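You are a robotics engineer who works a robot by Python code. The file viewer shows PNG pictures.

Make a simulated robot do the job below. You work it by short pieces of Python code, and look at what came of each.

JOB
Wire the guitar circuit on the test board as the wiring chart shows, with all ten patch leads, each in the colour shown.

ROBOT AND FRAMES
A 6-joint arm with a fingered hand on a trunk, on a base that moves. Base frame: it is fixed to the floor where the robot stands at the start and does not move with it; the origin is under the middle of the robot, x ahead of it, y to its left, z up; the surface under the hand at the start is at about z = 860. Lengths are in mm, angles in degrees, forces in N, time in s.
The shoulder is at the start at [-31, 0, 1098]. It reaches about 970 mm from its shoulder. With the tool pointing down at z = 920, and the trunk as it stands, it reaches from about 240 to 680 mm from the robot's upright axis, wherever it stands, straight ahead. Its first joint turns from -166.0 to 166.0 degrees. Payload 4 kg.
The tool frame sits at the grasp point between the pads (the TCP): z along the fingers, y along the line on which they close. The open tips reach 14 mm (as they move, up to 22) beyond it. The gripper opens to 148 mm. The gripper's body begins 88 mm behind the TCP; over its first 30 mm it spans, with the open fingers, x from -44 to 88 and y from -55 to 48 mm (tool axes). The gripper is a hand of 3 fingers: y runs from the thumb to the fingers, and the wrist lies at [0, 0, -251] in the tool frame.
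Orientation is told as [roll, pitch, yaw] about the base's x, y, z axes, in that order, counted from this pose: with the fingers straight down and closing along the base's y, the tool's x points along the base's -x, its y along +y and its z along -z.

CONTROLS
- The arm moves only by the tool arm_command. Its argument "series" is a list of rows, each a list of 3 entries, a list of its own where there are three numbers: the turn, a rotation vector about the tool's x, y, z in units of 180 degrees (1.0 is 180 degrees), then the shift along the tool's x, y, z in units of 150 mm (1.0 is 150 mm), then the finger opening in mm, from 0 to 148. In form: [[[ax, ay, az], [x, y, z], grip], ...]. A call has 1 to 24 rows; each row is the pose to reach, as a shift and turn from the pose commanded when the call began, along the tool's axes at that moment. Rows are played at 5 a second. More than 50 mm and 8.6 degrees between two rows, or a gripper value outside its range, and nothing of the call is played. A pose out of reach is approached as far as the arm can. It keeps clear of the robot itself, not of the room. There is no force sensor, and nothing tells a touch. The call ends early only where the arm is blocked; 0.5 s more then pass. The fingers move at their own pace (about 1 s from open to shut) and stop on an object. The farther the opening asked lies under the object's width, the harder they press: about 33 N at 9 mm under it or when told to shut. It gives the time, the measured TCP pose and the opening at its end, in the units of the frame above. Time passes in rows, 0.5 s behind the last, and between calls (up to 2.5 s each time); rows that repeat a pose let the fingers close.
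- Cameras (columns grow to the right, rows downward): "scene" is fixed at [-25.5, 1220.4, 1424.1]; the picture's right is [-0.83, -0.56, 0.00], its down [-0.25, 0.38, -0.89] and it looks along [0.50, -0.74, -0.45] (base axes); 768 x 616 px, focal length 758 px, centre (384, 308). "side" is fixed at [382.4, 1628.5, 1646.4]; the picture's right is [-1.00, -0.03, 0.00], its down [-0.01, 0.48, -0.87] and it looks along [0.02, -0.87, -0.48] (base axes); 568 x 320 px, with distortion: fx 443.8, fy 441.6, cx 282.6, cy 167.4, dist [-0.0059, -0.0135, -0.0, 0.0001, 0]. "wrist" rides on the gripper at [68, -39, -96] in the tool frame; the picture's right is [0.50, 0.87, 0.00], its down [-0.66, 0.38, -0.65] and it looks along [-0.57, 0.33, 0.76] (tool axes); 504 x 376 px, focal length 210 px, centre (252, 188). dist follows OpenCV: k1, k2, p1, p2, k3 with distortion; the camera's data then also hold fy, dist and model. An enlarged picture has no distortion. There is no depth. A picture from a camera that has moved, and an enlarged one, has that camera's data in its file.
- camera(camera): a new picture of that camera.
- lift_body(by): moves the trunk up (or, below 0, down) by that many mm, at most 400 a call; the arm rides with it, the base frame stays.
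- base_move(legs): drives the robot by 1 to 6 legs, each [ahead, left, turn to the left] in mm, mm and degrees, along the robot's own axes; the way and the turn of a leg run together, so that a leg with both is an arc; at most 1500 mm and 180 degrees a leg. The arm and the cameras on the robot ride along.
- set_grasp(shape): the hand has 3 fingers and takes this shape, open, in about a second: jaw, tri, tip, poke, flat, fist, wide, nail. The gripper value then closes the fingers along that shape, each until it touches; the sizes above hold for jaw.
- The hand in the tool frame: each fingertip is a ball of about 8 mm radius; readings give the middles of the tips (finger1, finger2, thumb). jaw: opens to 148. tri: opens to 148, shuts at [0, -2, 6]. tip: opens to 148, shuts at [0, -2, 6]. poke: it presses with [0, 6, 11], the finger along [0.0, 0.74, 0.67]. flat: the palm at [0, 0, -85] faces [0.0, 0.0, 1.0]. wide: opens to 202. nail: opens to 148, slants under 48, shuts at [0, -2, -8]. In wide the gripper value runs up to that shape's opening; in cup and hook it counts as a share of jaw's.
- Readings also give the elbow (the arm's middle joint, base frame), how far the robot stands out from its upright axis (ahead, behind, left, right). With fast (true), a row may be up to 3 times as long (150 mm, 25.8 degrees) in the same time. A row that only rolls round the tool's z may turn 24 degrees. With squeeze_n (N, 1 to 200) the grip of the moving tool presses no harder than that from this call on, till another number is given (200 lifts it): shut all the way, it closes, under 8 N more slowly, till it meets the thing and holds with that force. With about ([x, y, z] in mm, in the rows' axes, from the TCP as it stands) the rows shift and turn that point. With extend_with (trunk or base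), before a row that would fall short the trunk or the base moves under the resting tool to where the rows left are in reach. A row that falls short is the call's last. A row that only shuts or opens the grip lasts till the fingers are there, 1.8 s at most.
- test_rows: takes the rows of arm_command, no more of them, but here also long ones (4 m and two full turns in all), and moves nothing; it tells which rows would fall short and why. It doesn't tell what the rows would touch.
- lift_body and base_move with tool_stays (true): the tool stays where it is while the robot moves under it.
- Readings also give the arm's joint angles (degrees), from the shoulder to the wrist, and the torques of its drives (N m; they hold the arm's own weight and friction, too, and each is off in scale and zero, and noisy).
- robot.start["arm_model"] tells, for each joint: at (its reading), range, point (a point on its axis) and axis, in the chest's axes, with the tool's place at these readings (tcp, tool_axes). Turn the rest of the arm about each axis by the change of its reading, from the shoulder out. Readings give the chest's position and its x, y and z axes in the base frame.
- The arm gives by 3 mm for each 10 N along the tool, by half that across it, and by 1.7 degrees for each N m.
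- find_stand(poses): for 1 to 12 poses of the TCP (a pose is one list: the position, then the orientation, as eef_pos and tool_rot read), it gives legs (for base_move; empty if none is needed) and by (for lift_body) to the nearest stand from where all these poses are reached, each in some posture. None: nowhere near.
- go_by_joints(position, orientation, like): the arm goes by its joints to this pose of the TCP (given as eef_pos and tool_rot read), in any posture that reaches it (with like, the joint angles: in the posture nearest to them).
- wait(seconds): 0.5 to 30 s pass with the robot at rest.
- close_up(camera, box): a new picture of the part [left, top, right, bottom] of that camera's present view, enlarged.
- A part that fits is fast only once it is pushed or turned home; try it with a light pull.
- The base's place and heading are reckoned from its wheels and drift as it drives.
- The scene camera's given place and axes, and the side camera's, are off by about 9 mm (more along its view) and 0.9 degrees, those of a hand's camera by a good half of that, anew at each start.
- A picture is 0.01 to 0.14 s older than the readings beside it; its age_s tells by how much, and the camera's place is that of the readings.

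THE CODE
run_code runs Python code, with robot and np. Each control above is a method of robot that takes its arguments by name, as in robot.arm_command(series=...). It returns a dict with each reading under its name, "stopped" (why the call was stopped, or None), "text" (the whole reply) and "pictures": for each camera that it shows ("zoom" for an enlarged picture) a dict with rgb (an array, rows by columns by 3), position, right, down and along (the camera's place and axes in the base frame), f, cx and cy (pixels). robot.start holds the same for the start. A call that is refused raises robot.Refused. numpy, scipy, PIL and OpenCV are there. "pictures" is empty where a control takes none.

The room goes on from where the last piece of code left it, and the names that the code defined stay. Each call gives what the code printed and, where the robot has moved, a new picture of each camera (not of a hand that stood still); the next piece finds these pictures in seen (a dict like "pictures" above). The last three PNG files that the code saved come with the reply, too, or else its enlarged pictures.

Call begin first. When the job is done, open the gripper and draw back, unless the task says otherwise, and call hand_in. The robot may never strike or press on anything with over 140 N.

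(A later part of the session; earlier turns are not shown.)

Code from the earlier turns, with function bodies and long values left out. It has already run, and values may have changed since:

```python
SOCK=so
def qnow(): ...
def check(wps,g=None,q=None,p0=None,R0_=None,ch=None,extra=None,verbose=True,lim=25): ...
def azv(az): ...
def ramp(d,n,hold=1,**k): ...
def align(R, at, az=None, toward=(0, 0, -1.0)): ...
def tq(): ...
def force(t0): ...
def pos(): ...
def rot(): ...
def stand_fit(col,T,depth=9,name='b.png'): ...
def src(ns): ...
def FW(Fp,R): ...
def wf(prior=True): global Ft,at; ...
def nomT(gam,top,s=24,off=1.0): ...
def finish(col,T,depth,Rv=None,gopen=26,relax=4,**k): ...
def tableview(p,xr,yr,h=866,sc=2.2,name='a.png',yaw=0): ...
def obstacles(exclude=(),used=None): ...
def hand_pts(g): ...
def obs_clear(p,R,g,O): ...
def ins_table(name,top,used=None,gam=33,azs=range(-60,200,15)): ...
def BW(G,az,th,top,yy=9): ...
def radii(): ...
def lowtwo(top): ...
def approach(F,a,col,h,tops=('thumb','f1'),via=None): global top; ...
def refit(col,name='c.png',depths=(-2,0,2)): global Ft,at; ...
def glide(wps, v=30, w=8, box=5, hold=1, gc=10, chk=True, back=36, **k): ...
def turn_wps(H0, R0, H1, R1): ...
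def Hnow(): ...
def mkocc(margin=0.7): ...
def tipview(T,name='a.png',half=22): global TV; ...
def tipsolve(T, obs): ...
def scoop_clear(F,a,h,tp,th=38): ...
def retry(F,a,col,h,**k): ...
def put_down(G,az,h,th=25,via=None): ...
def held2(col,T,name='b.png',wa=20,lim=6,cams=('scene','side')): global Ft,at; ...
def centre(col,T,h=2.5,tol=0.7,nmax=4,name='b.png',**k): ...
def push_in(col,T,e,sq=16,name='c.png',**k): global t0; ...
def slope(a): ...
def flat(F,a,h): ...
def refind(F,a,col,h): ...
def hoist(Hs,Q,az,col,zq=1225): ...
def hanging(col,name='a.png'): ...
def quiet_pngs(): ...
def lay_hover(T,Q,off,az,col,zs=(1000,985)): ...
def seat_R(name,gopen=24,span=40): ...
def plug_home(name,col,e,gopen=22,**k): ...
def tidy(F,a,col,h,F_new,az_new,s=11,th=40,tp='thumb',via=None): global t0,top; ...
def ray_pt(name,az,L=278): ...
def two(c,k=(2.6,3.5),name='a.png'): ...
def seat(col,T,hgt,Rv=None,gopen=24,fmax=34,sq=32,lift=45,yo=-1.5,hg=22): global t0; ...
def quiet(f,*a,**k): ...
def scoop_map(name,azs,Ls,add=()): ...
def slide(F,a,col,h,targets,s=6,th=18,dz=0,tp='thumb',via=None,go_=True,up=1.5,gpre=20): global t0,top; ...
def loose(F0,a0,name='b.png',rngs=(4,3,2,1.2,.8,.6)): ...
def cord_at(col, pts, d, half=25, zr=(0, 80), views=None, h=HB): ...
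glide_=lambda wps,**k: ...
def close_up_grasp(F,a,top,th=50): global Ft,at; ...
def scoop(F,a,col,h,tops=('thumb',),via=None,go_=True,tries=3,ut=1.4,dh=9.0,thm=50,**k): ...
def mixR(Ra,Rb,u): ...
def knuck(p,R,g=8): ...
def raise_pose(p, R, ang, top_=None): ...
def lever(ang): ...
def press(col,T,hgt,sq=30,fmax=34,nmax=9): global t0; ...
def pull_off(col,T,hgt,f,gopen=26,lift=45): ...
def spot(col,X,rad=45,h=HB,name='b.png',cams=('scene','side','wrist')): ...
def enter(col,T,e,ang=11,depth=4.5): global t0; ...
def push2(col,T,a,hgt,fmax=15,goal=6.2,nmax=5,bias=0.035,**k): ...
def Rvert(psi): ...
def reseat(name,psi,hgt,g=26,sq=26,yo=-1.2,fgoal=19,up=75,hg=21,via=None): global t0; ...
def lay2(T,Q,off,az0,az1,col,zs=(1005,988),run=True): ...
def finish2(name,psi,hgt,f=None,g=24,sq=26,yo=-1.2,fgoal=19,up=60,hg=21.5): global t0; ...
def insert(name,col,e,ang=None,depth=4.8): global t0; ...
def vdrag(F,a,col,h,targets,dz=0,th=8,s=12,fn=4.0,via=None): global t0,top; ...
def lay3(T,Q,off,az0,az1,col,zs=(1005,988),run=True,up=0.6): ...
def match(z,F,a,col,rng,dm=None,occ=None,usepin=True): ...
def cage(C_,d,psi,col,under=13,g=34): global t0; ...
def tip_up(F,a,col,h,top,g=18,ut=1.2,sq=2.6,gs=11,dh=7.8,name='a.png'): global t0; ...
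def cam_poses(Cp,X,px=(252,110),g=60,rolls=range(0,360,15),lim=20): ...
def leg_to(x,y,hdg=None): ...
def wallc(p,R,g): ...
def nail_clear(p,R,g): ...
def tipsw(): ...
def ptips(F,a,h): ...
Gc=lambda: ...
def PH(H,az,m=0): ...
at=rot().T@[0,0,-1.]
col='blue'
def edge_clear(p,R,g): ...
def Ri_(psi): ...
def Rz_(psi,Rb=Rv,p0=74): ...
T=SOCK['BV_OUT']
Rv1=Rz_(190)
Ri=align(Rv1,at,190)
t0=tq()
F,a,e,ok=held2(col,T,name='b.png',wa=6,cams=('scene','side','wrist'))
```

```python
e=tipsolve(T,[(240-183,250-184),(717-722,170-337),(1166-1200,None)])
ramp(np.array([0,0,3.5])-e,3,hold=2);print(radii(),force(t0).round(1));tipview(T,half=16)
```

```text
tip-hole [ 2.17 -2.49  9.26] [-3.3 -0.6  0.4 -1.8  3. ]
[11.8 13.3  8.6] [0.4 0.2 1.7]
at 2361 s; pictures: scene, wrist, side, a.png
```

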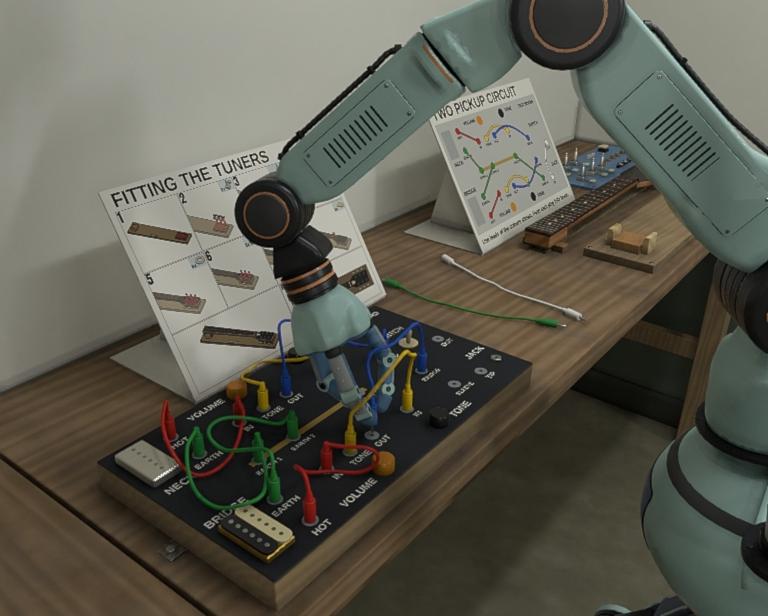

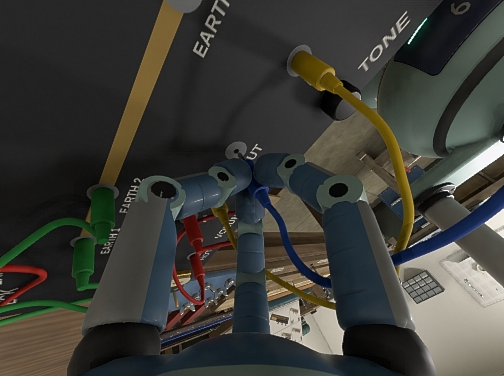

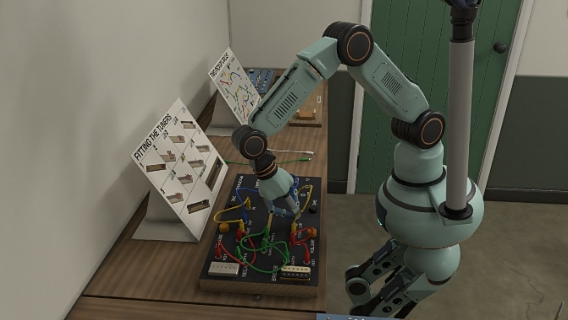

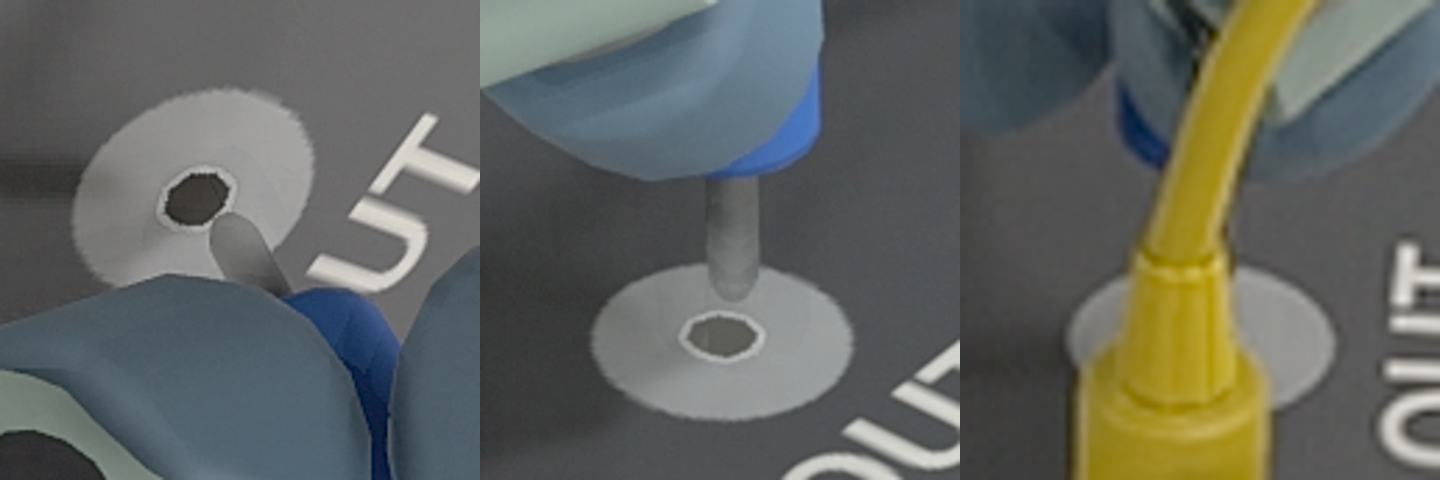

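```python
e=tipsolve(T,[(236-197,240-199),(733-722,275-337),(None,None)])
ramp(np.array([0,0,2.0])-e,1,hold=2);print(radii(),force(t0).round(1));tipview(T,half=16)
```

```text
tip-hole [-0.57 -0.51  2.98] [-0.9  0.2  0.9 -0.2]
[11.8 13.3  8.6] [0.4 0.2 2.2]
at 2362 s; pictures: scene, wrist, side, a.png
```

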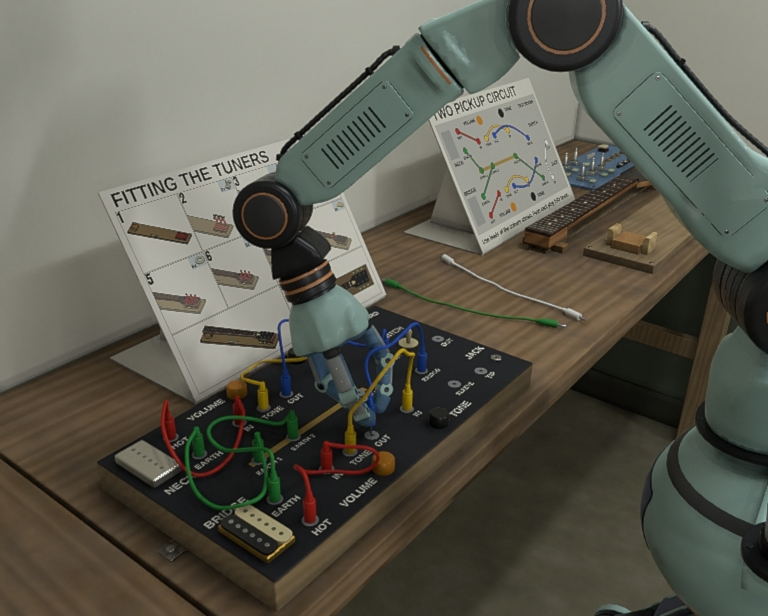

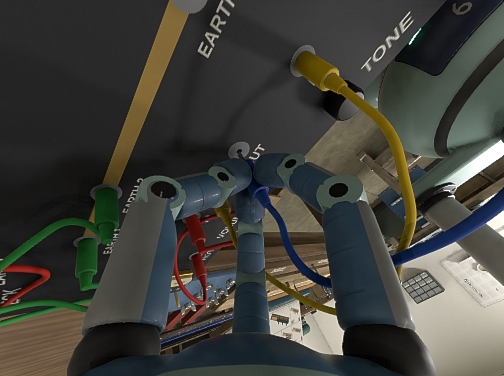

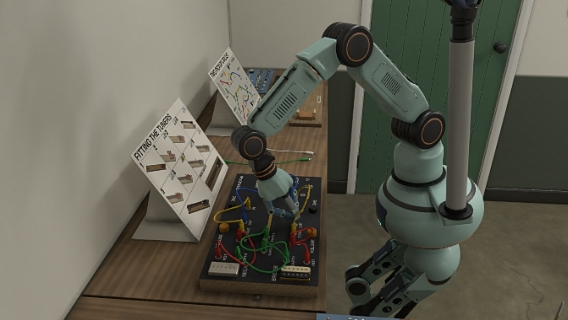

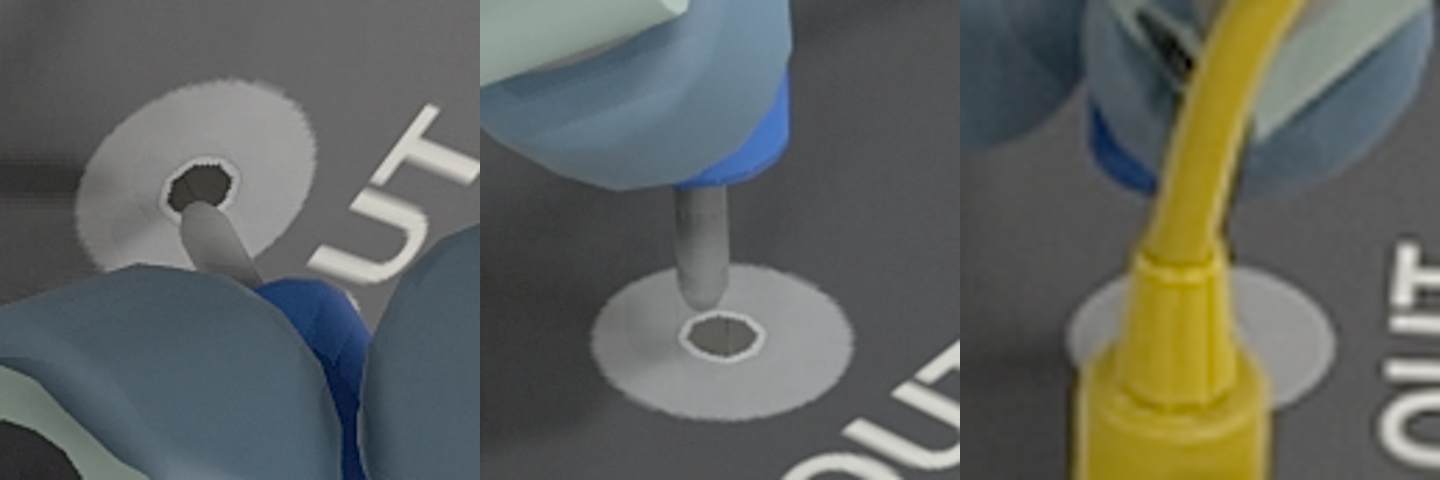

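```python
e=tipsolve(T,[(207-199,229-188),(702-722,285-337),(None,None)])
ramp((np.array([0,0,1.8])-e)*[.7,.7,1],1,hold=3);print(radii(),force(t0).round(1));tipview(T,half=16)
```

```text
tip-hole [1.08 0.59 2.15] [-1.9  0.5  1.9 -0.5]
[11.8 13.3  8.6] [0.7 0.2 2.1]
at 2362 s; pictures: scene, wrist, side, a.png
```

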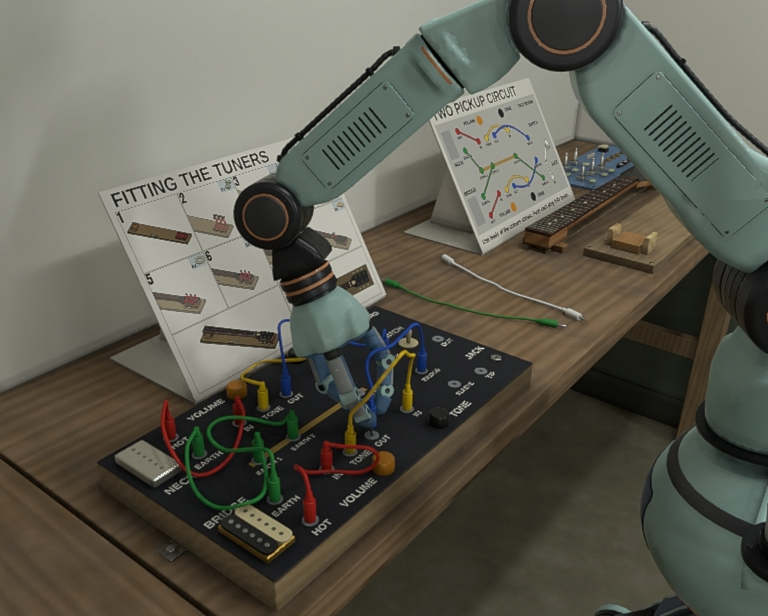

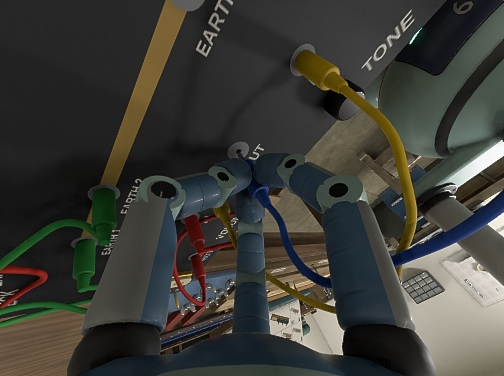

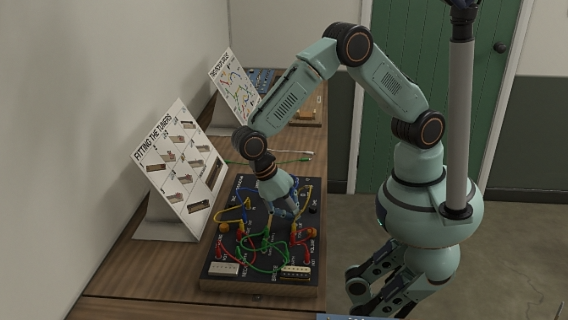

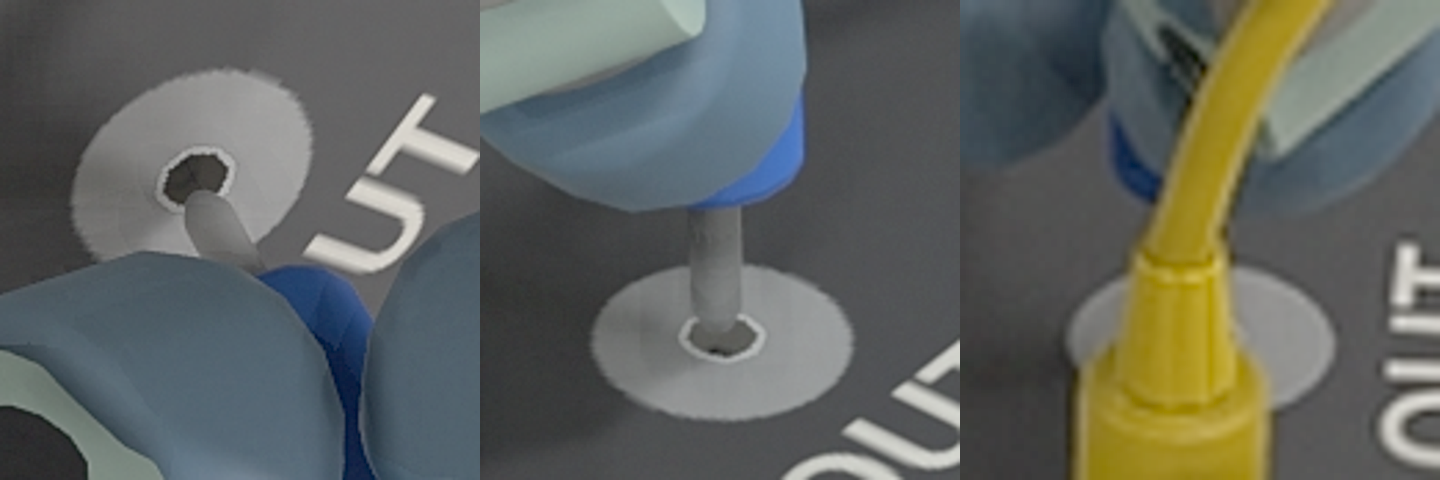

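```python
e=tipsolve(T,[(210-196,218-178),(716-722,308-337),(None,None)])
Ft=rot().T@(T+e+[0,0,13.7]-pos())
t0=tq();ramp([-e[0]*.4,-e[1]*.4,-e[2]-5],2,hold=1);f=force(t0);print(f.round(1),radii(),(pos()+rot()@Ft-T).round(1))
Fs,a2,info=stand_fit(col,T,4,name='b.png');tipview(T,half=22)
print({k:round(v,1) for k,v in obs_clear(pos()-[0,0,4],rot(),8,obstacles(['BV_OUT'])).items() if v<15})
```

```text
tip-hole [-0.26  0.96  1.07] [-1.1  0.3  1.1 -0.3]
[-0.2 -0.5  3.3] [11.8 12.4  8.6] [1.  1.5 9.4]
  standing: front height 10.63 a [-0.01 -0.05 -1.  ] [[4, 7, 0, 0], [1, 1, 0, 0]] 0.11
{'BV_TONE': np.float64(2.1)}
at 2363 s; pictures: scene, wrist, side, b.png, a.png
```

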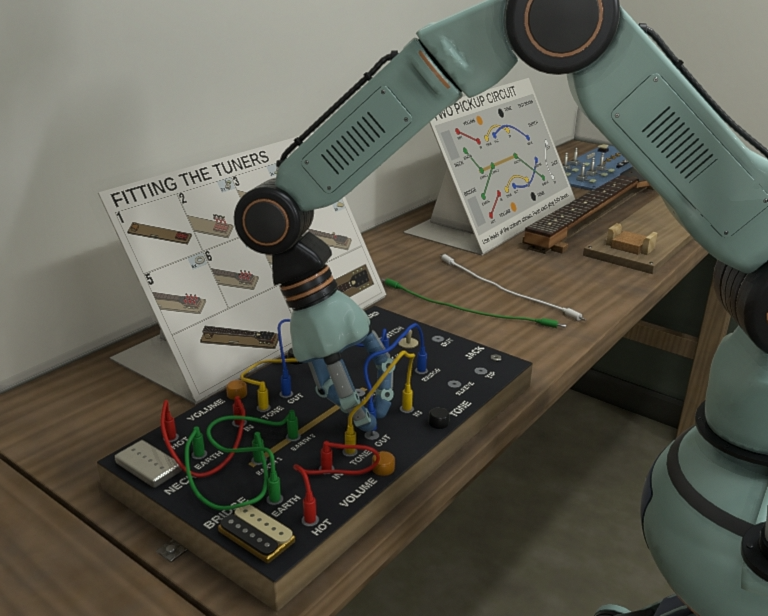

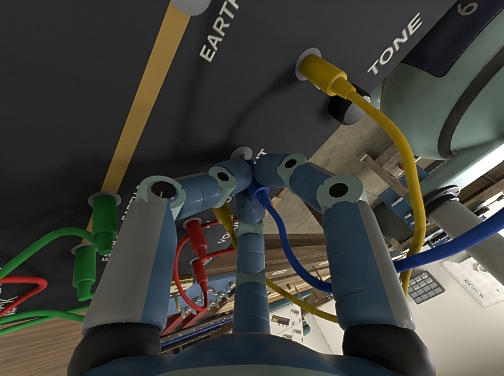

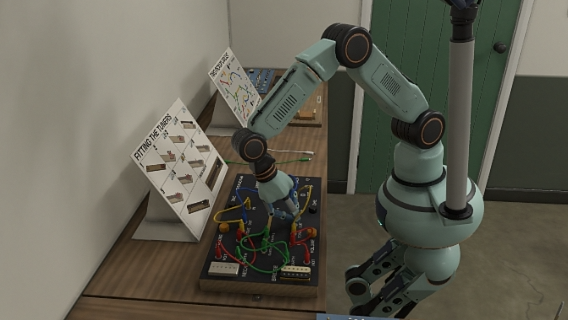

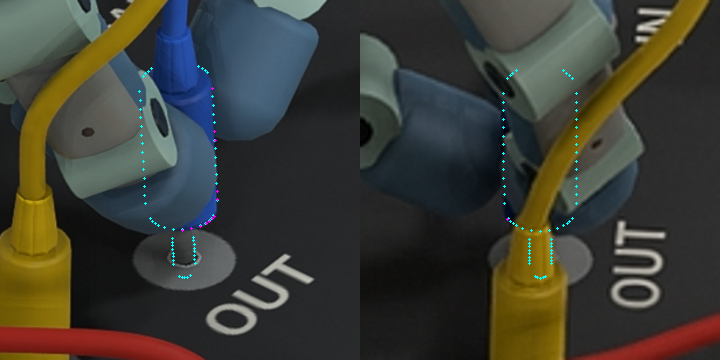

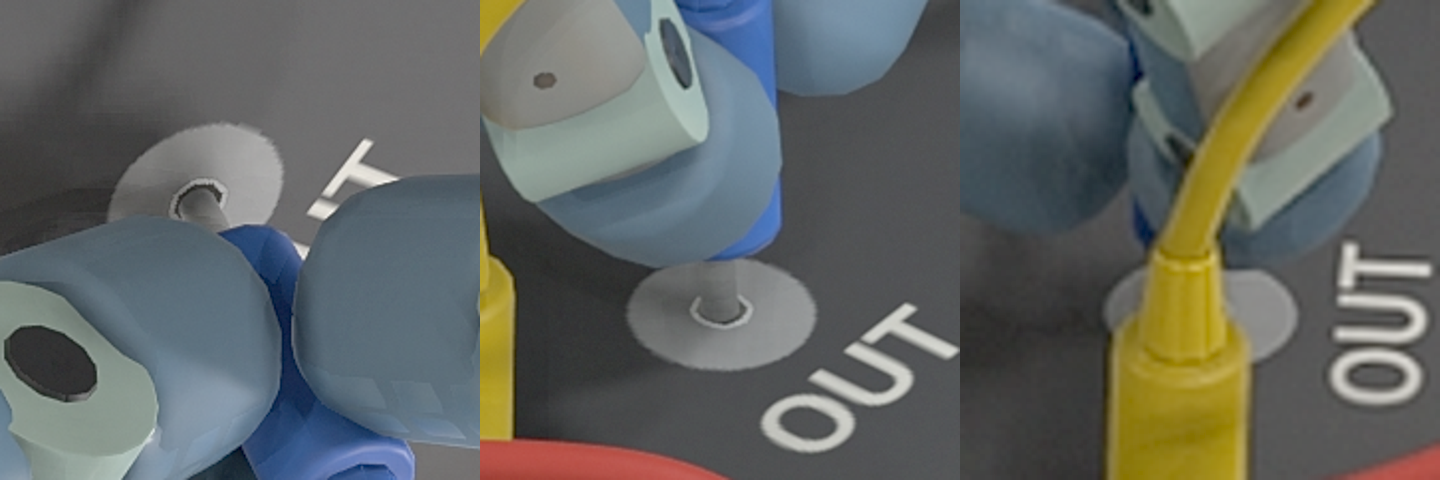

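```python
hgt=Fs[2]-T[2];lever(6);Fs,a2,info=stand_fit(col,T,13.7-hgt,name='b.png');hgt=Fs[2]-T[2];print(force(t0).round(1),radii())
a,hgt,f=push2(col,T,a2,hgt,goal=5.5,nmax=2);tipview(T,half=26)
```

```text
standing: front height 10.23 a [ 0.01 -0.02 -1.  ] [[1, 6, 0, 0], [1, 2, 0, 0]] 0.08
[-0.8  0.4  2.3] [11.8 12.4  8.6]
  standing: front height 7.77 a [-0.05 -0.01 -1.  ] [[4, 7, 0, 0], [1, 1, 0, 0]] 0.11
   force [-1.6 -0.2  5.4] [11.8 12.4  8.6]
  standing: front height 6.70 a [-0.04  0.01 -1.  ] [[2, 6, 0, 0], [1, 1, 0, 0]] 0.1
   force [-0.8  0.5 11. ] [11.8 12.4  8.1]
at 2365 s; pictures: scene, wrist, side, b.png, c.png, a.png
```

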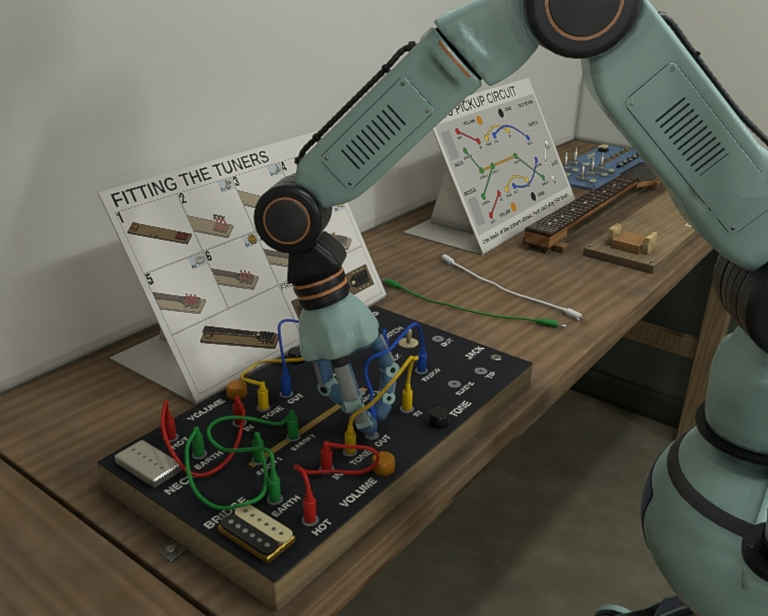

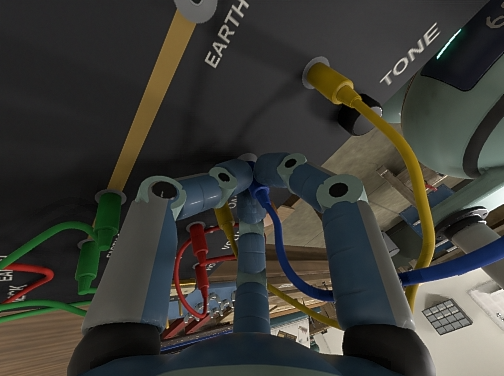

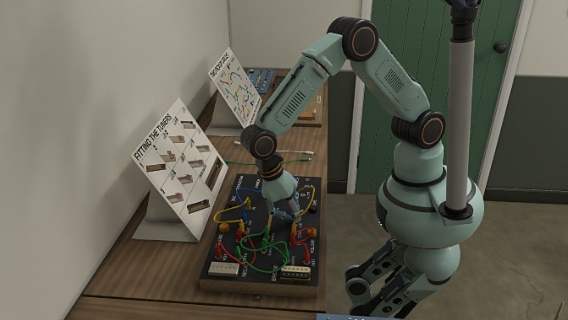

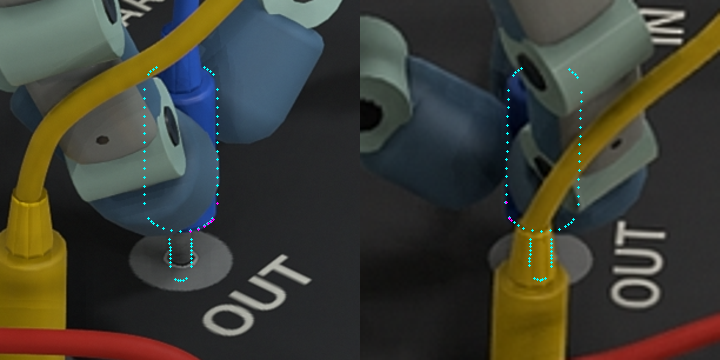

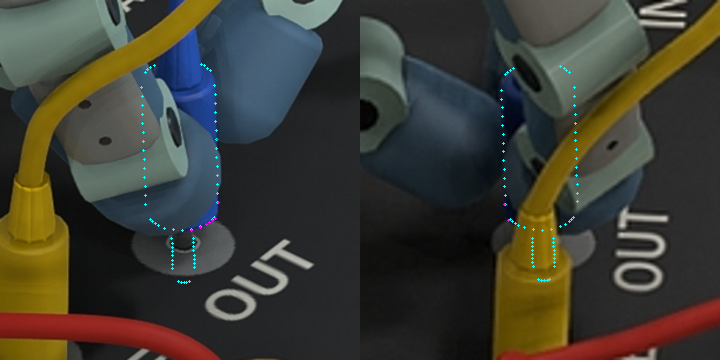

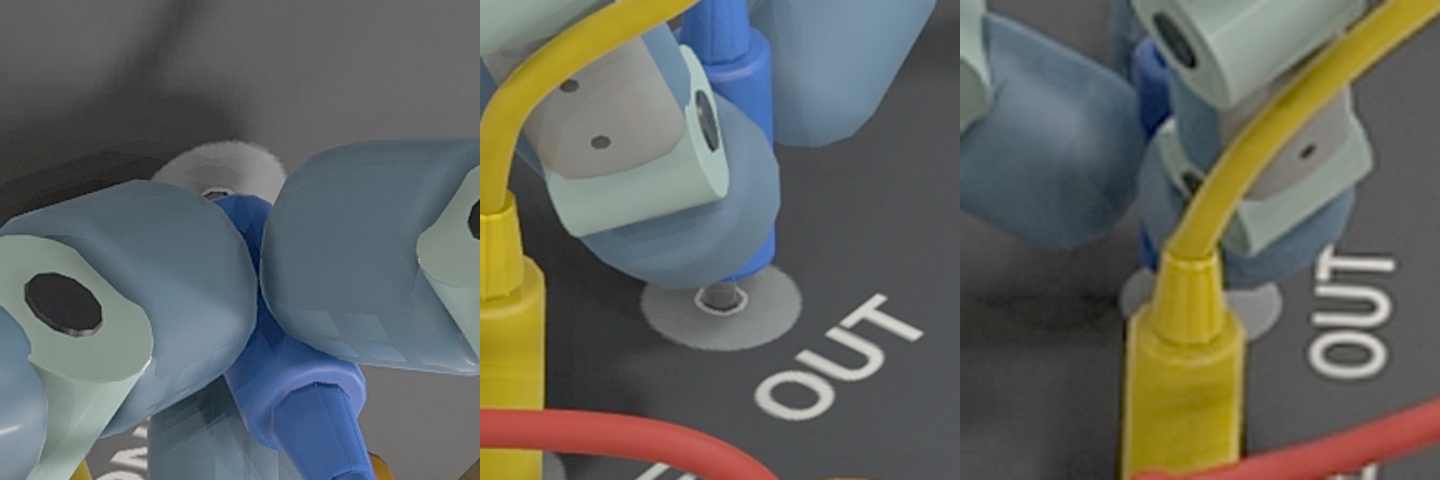

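```python
a,hgt,f=push2(col,T,a,hgt,goal=5.5,nmax=1);print(hgt,f,qnow().round(0))
for psi in(190,195,200,205):
    R=Rvert(psi);print(psi,{k:round(v) for k,v in obs_clear(T+[0,0,27.5]+R[:,1]*-1.2,R,26,obstacles(['BV_OUT'])).items() if v<15},check([(T+[0,0,30],R)],g=24,verbose=False)[2].round(0))
```

```text
standing: front height 4.96 a [-0.01 -0.01 -1.  ] [[0, 5, 0, 0], [1, 0, 0, 0]] 0.04
   force [-0.5  1.  16.3] [11.8 13.   8.1]
4.956717192231963 [-0.47  1.02 16.26] [ -29.   29.   99.    3.   64. -154.]
190 {'BV_TONE': 11} [ -34.   17.  117.   -8.   40. -150.]
195 {'BV_TONE': 13} [ -34.   17.  117.   -8.   40. -155.]
200 {} [ -34.   17.  117.   -8.   40. -160.]
205 {} [ -34.   17.  117.   -8.   40. -165.]
at 2366 s; pictures: scene, wrist, side, c.png
```

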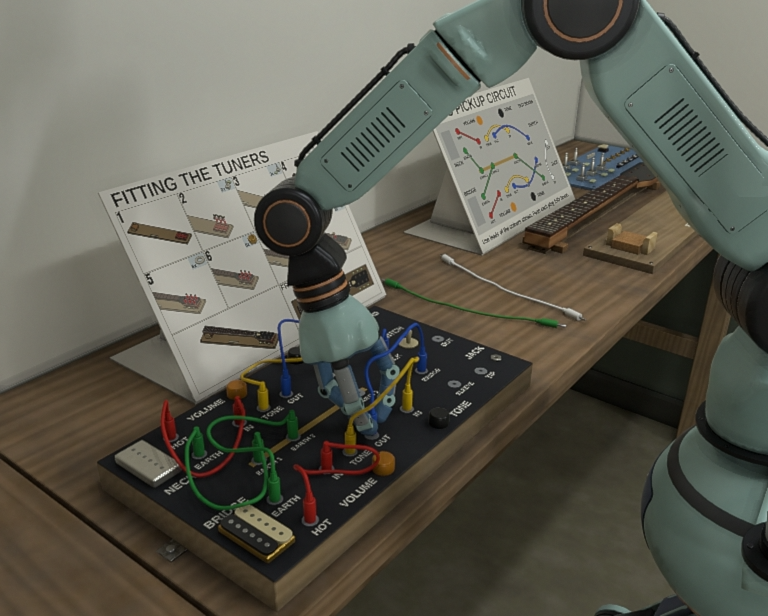

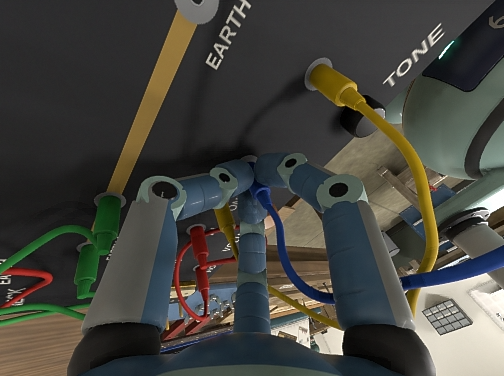

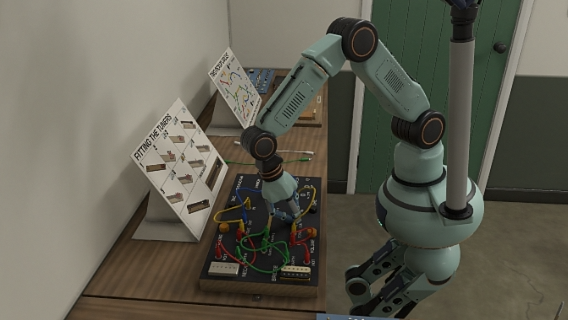

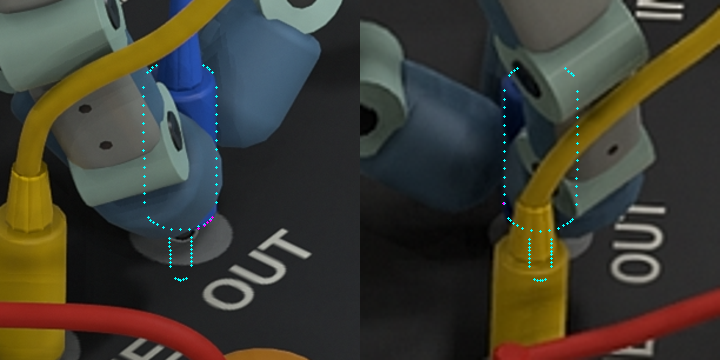

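```python
r=finish2('BV_OUT',195,hgt,f,up=3)
two([385,590,960],(3.5,4.5),'c.png')
```

```text
BV_OUT {'BV_TONE': 13}
 grip [-0.6 -0.4  0.2] [ 9.8 12.8  8.9]
  standing: front height 4.63 a [ 0.02  0.   -1.  ] [[0, 11, 0, 0], [6, 5, 0, 0]] 0.08
   force [-0.5  0.7 14.4] slip 0.5 [10.2 12.8  9. ]
  standing: front height 2.87 a [ 0.06  0.01 -1.  ] [[0, 10, 0, 0], [5, 6, 0, 0]] 0.16
   force [-0.9  1.2 12.3] slip 2.2 [10.2 13.   8.7]
  standing: front height 0.64 a [ 0.05  0.03 -1.  ] [[0, 9, 0, 0], [3, 4, 0, 0]] 0.15
   force [ 0.4  1.4 15.5] slip 0.6 [10.2 13.   8.7]
  standing: front height 0.48 a [ 0.04  0.   -1.  ] [[0, 8, 0, 0], [3, 3, 0, 0]] 0.12
   force [ 0.5  0.5 21.4] slip 0.9 [ 9.7 13.   8.7]
  standing: front height 0.46 a [ 0.04  0.   -1.  ] [[0, 8, 0, 0], [3, 5, 0, 0]] 0.14
   force [ 1.3  0.8 27.3] slip 2.0 [ 9.7 12.3  8.7]
  standing: front height 0.39 a [ 0.04 -0.   -1.  ] [[0, 8, 0, 0], [3, 5, 0, 0]] 0.15
   force [ 1.6  0.2 33.8] slip 2.3 [ 9.7 12.3  8.7]
   pull -1.2   pull 0.4   pull 1.1   pull -3.5
  standing: front height -0.16 a [ 0.01  0.   -1.  ] [[0, 0, 0, 0], [16, 5, 0, 0]] 0.1
at 2381 s; pictures: scene, wrist, side, b.png, a.png, c.png
```

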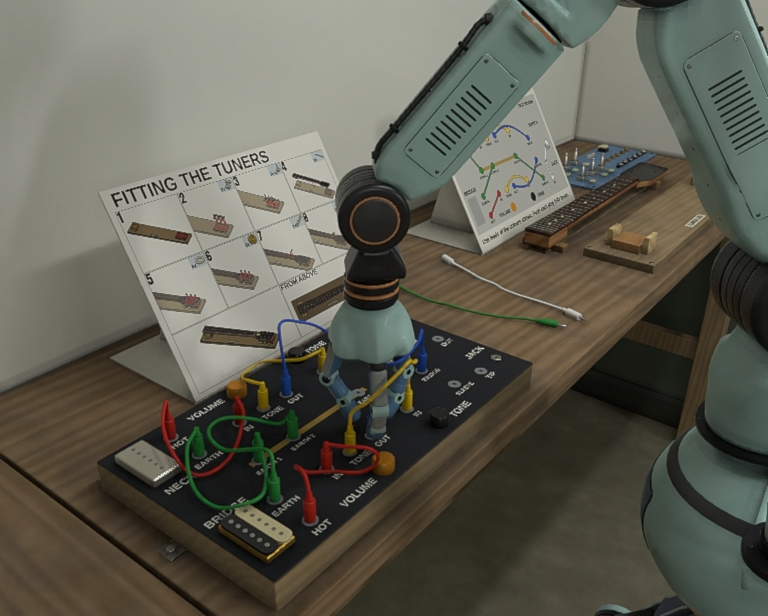

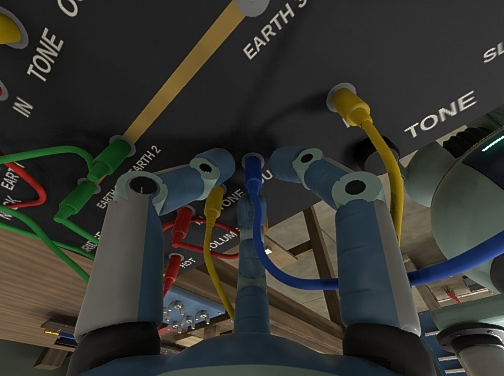

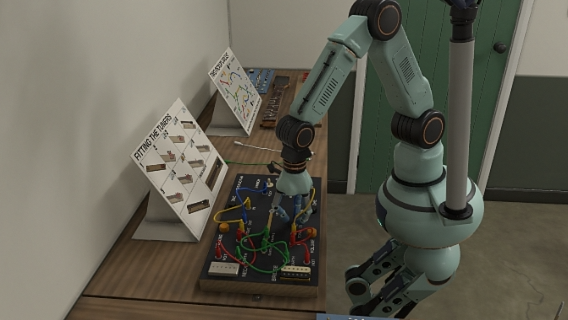

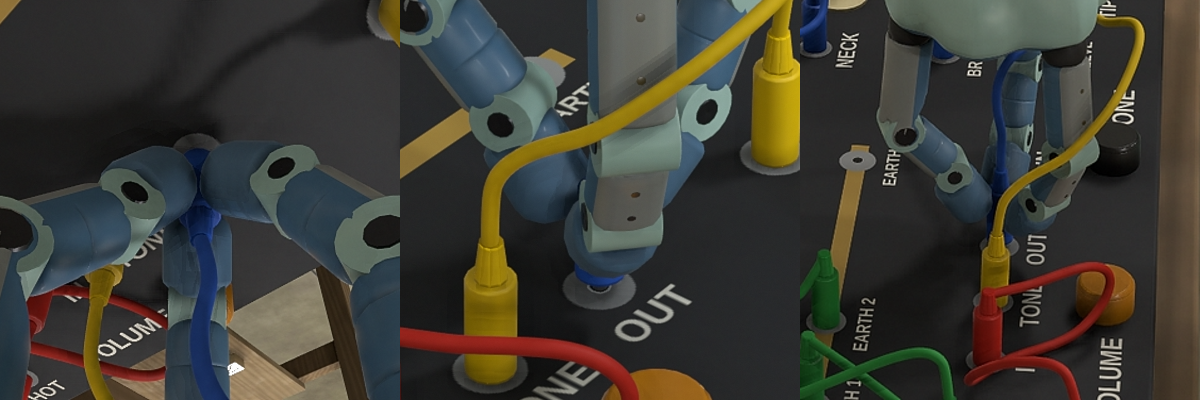

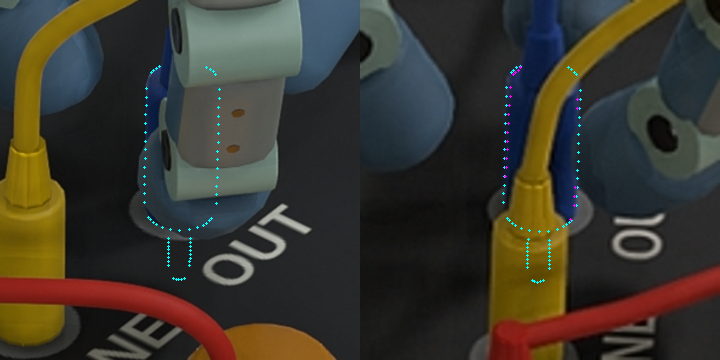

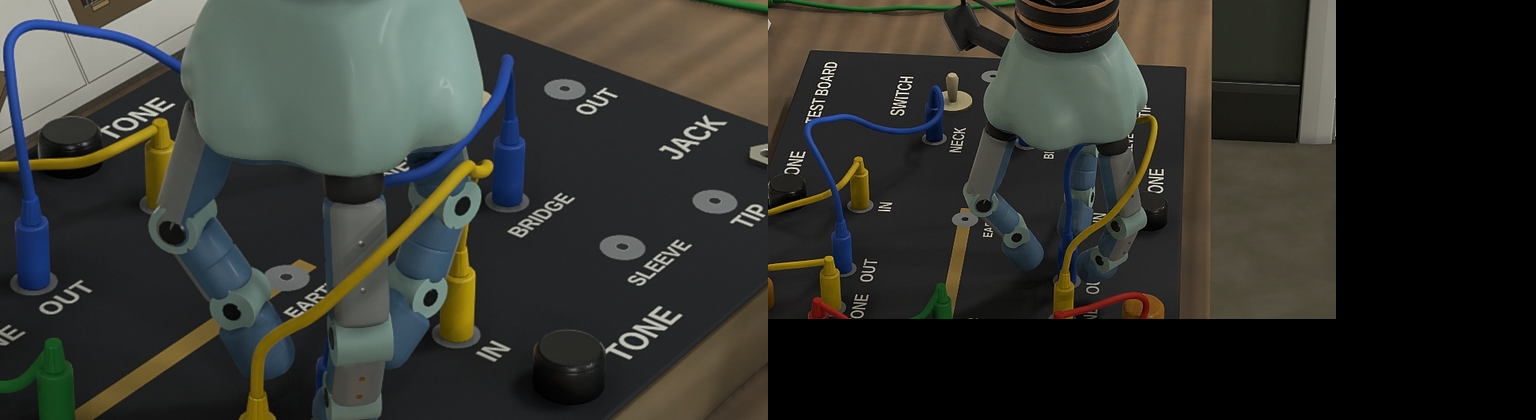

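```python
t0=tq();u=azv(15)
for d in ([0,0,12],u*6+[0,0,12],u*12+[0,0,10],u*14+[0,0,10]):
    ramp(np.array(d,float),2,hold=1);f=force(t0);print(pos().round(0),f.round(1),radii())
    if np.linalg.norm(f)>4: break
two([385,590,980],(3.2,4.2),'a.png')
```

```text
[376. 635. 944.] [ 0.2 -0.4 -0.1] [20.7 21.7 21.4]
[384. 635. 954.] [ 0.2 -0.4 -1.7] [20.9 20.5 21.4]
[396. 637. 964.] [ 0.2 -0.5 -6.4] [20.9 21.3 21.4]
at 2384 s; pictures: scene, wrist, side, a.png
```

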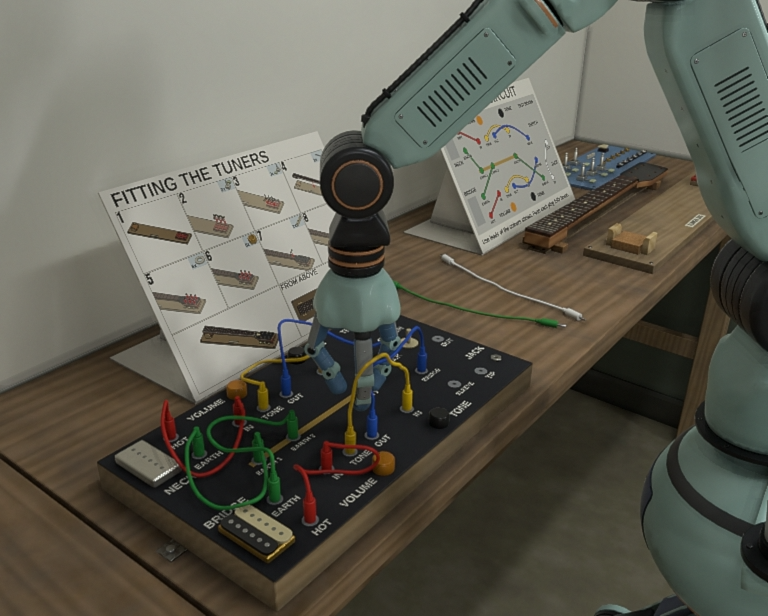

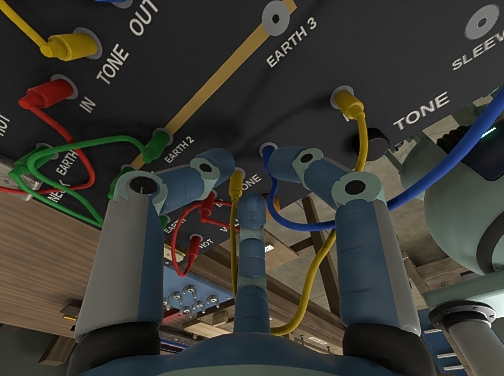

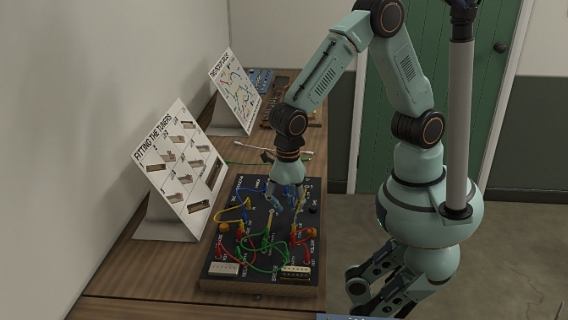

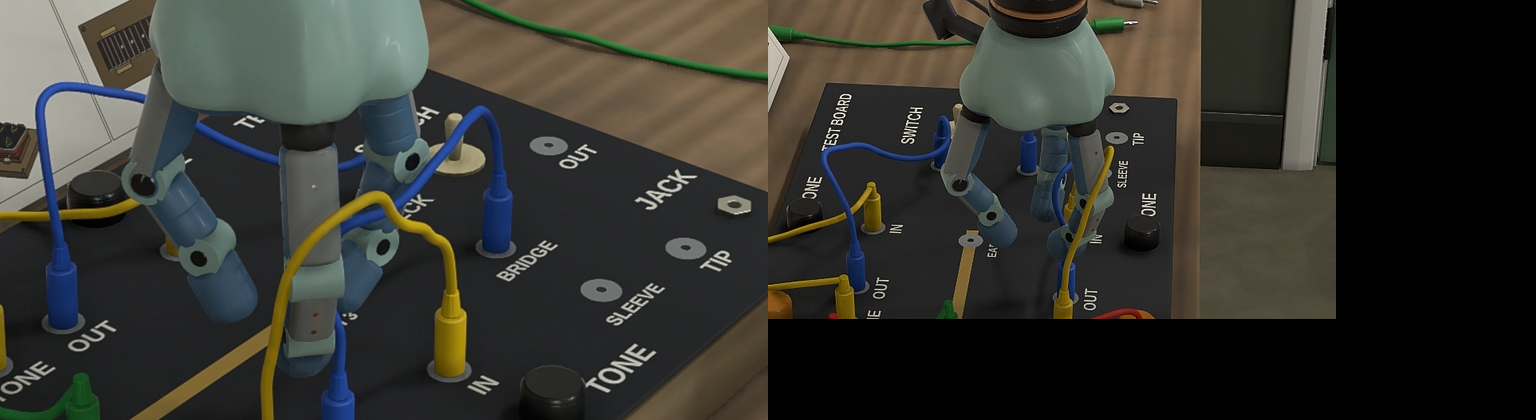

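```python
ramp(azv(8)*22,3,hold=1);f=force(t0);print(pos().round(0),f.round(1),radii())
two([395,590,980],(3.2,4.2),'a.png')
```

```text
[415. 640. 965.] [-0.5  0.2 -2.5] [20.9 22.4 21.4]
at 2386 s; pictures: scene, wrist, side, a.png
```

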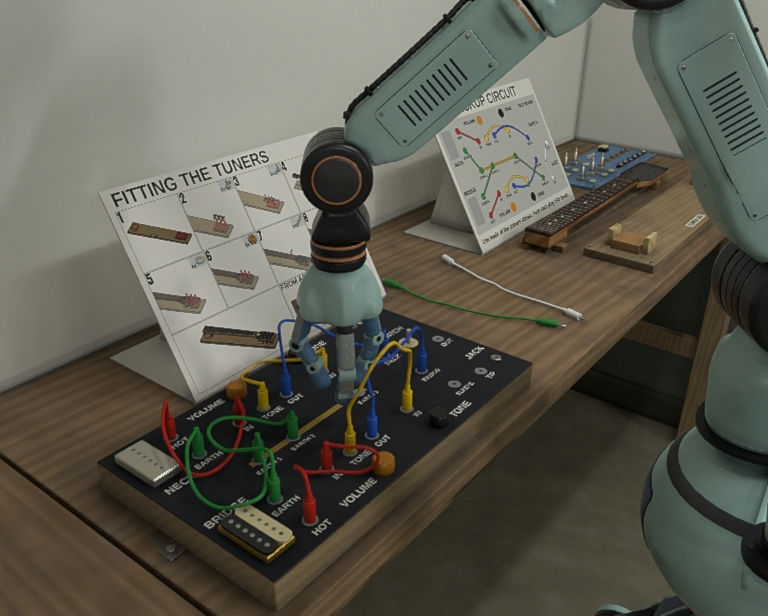

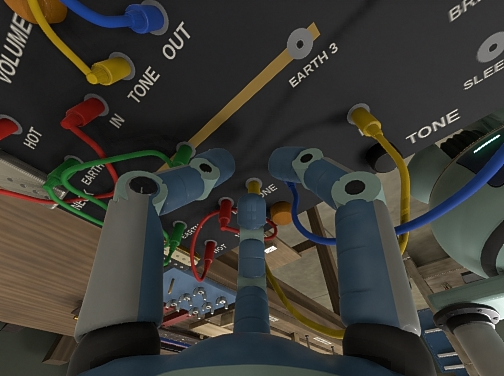

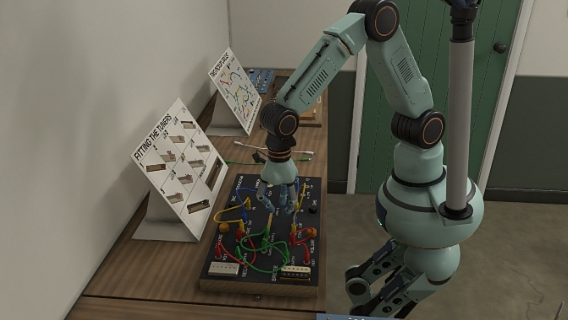

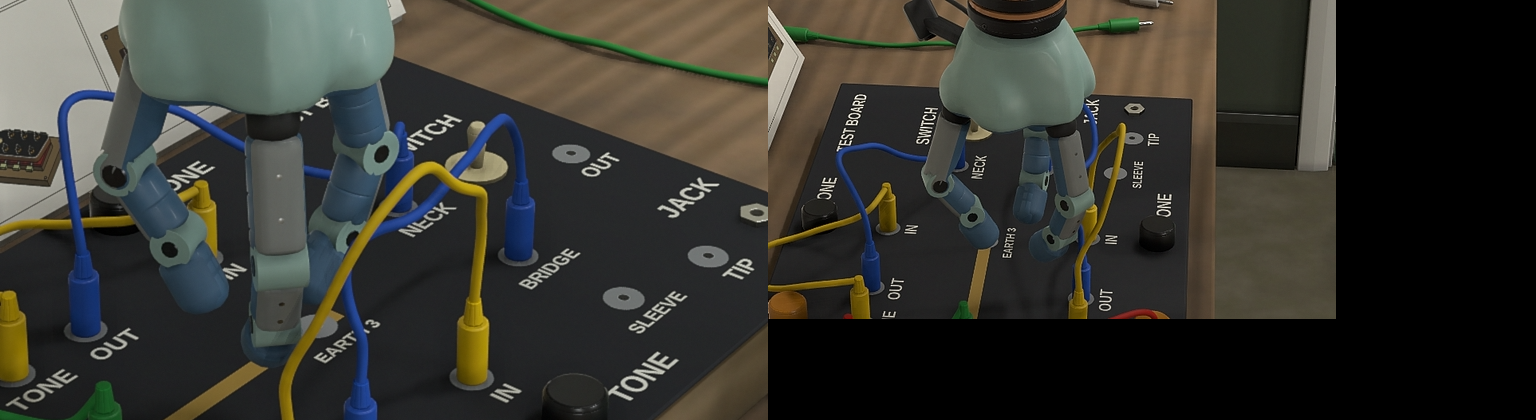

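```python
t0=tq()
for d in ([10,3,8],[5,0,20],[0,0,25],[0,0,25]):
    ramp(np.array(d,float),2,hold=1);f=force(t0);print(pos().round(0),f.round(1),radii())
    if np.linalg.norm(f)>6: break
two([395,590,980],(3.0,4.0),'a.png')
```

```text
[426. 644. 972.] [ 0.2 -0.4 -0.4] [20.9 22.4 21.4]
[431. 645. 991.] [ 0.  -0.2 -0.5] [20.9 22.4 21.4]
[ 431.  644. 1018.] [-0.2 -0.6 -1.1] [20.9 22.4 21.4]
[ 430.  645. 1044.] [-0.3 -0.4 -1.1] [20.9 22.4 21.4]
at 2389 s; pictures: scene, wrist, side, a.png
```

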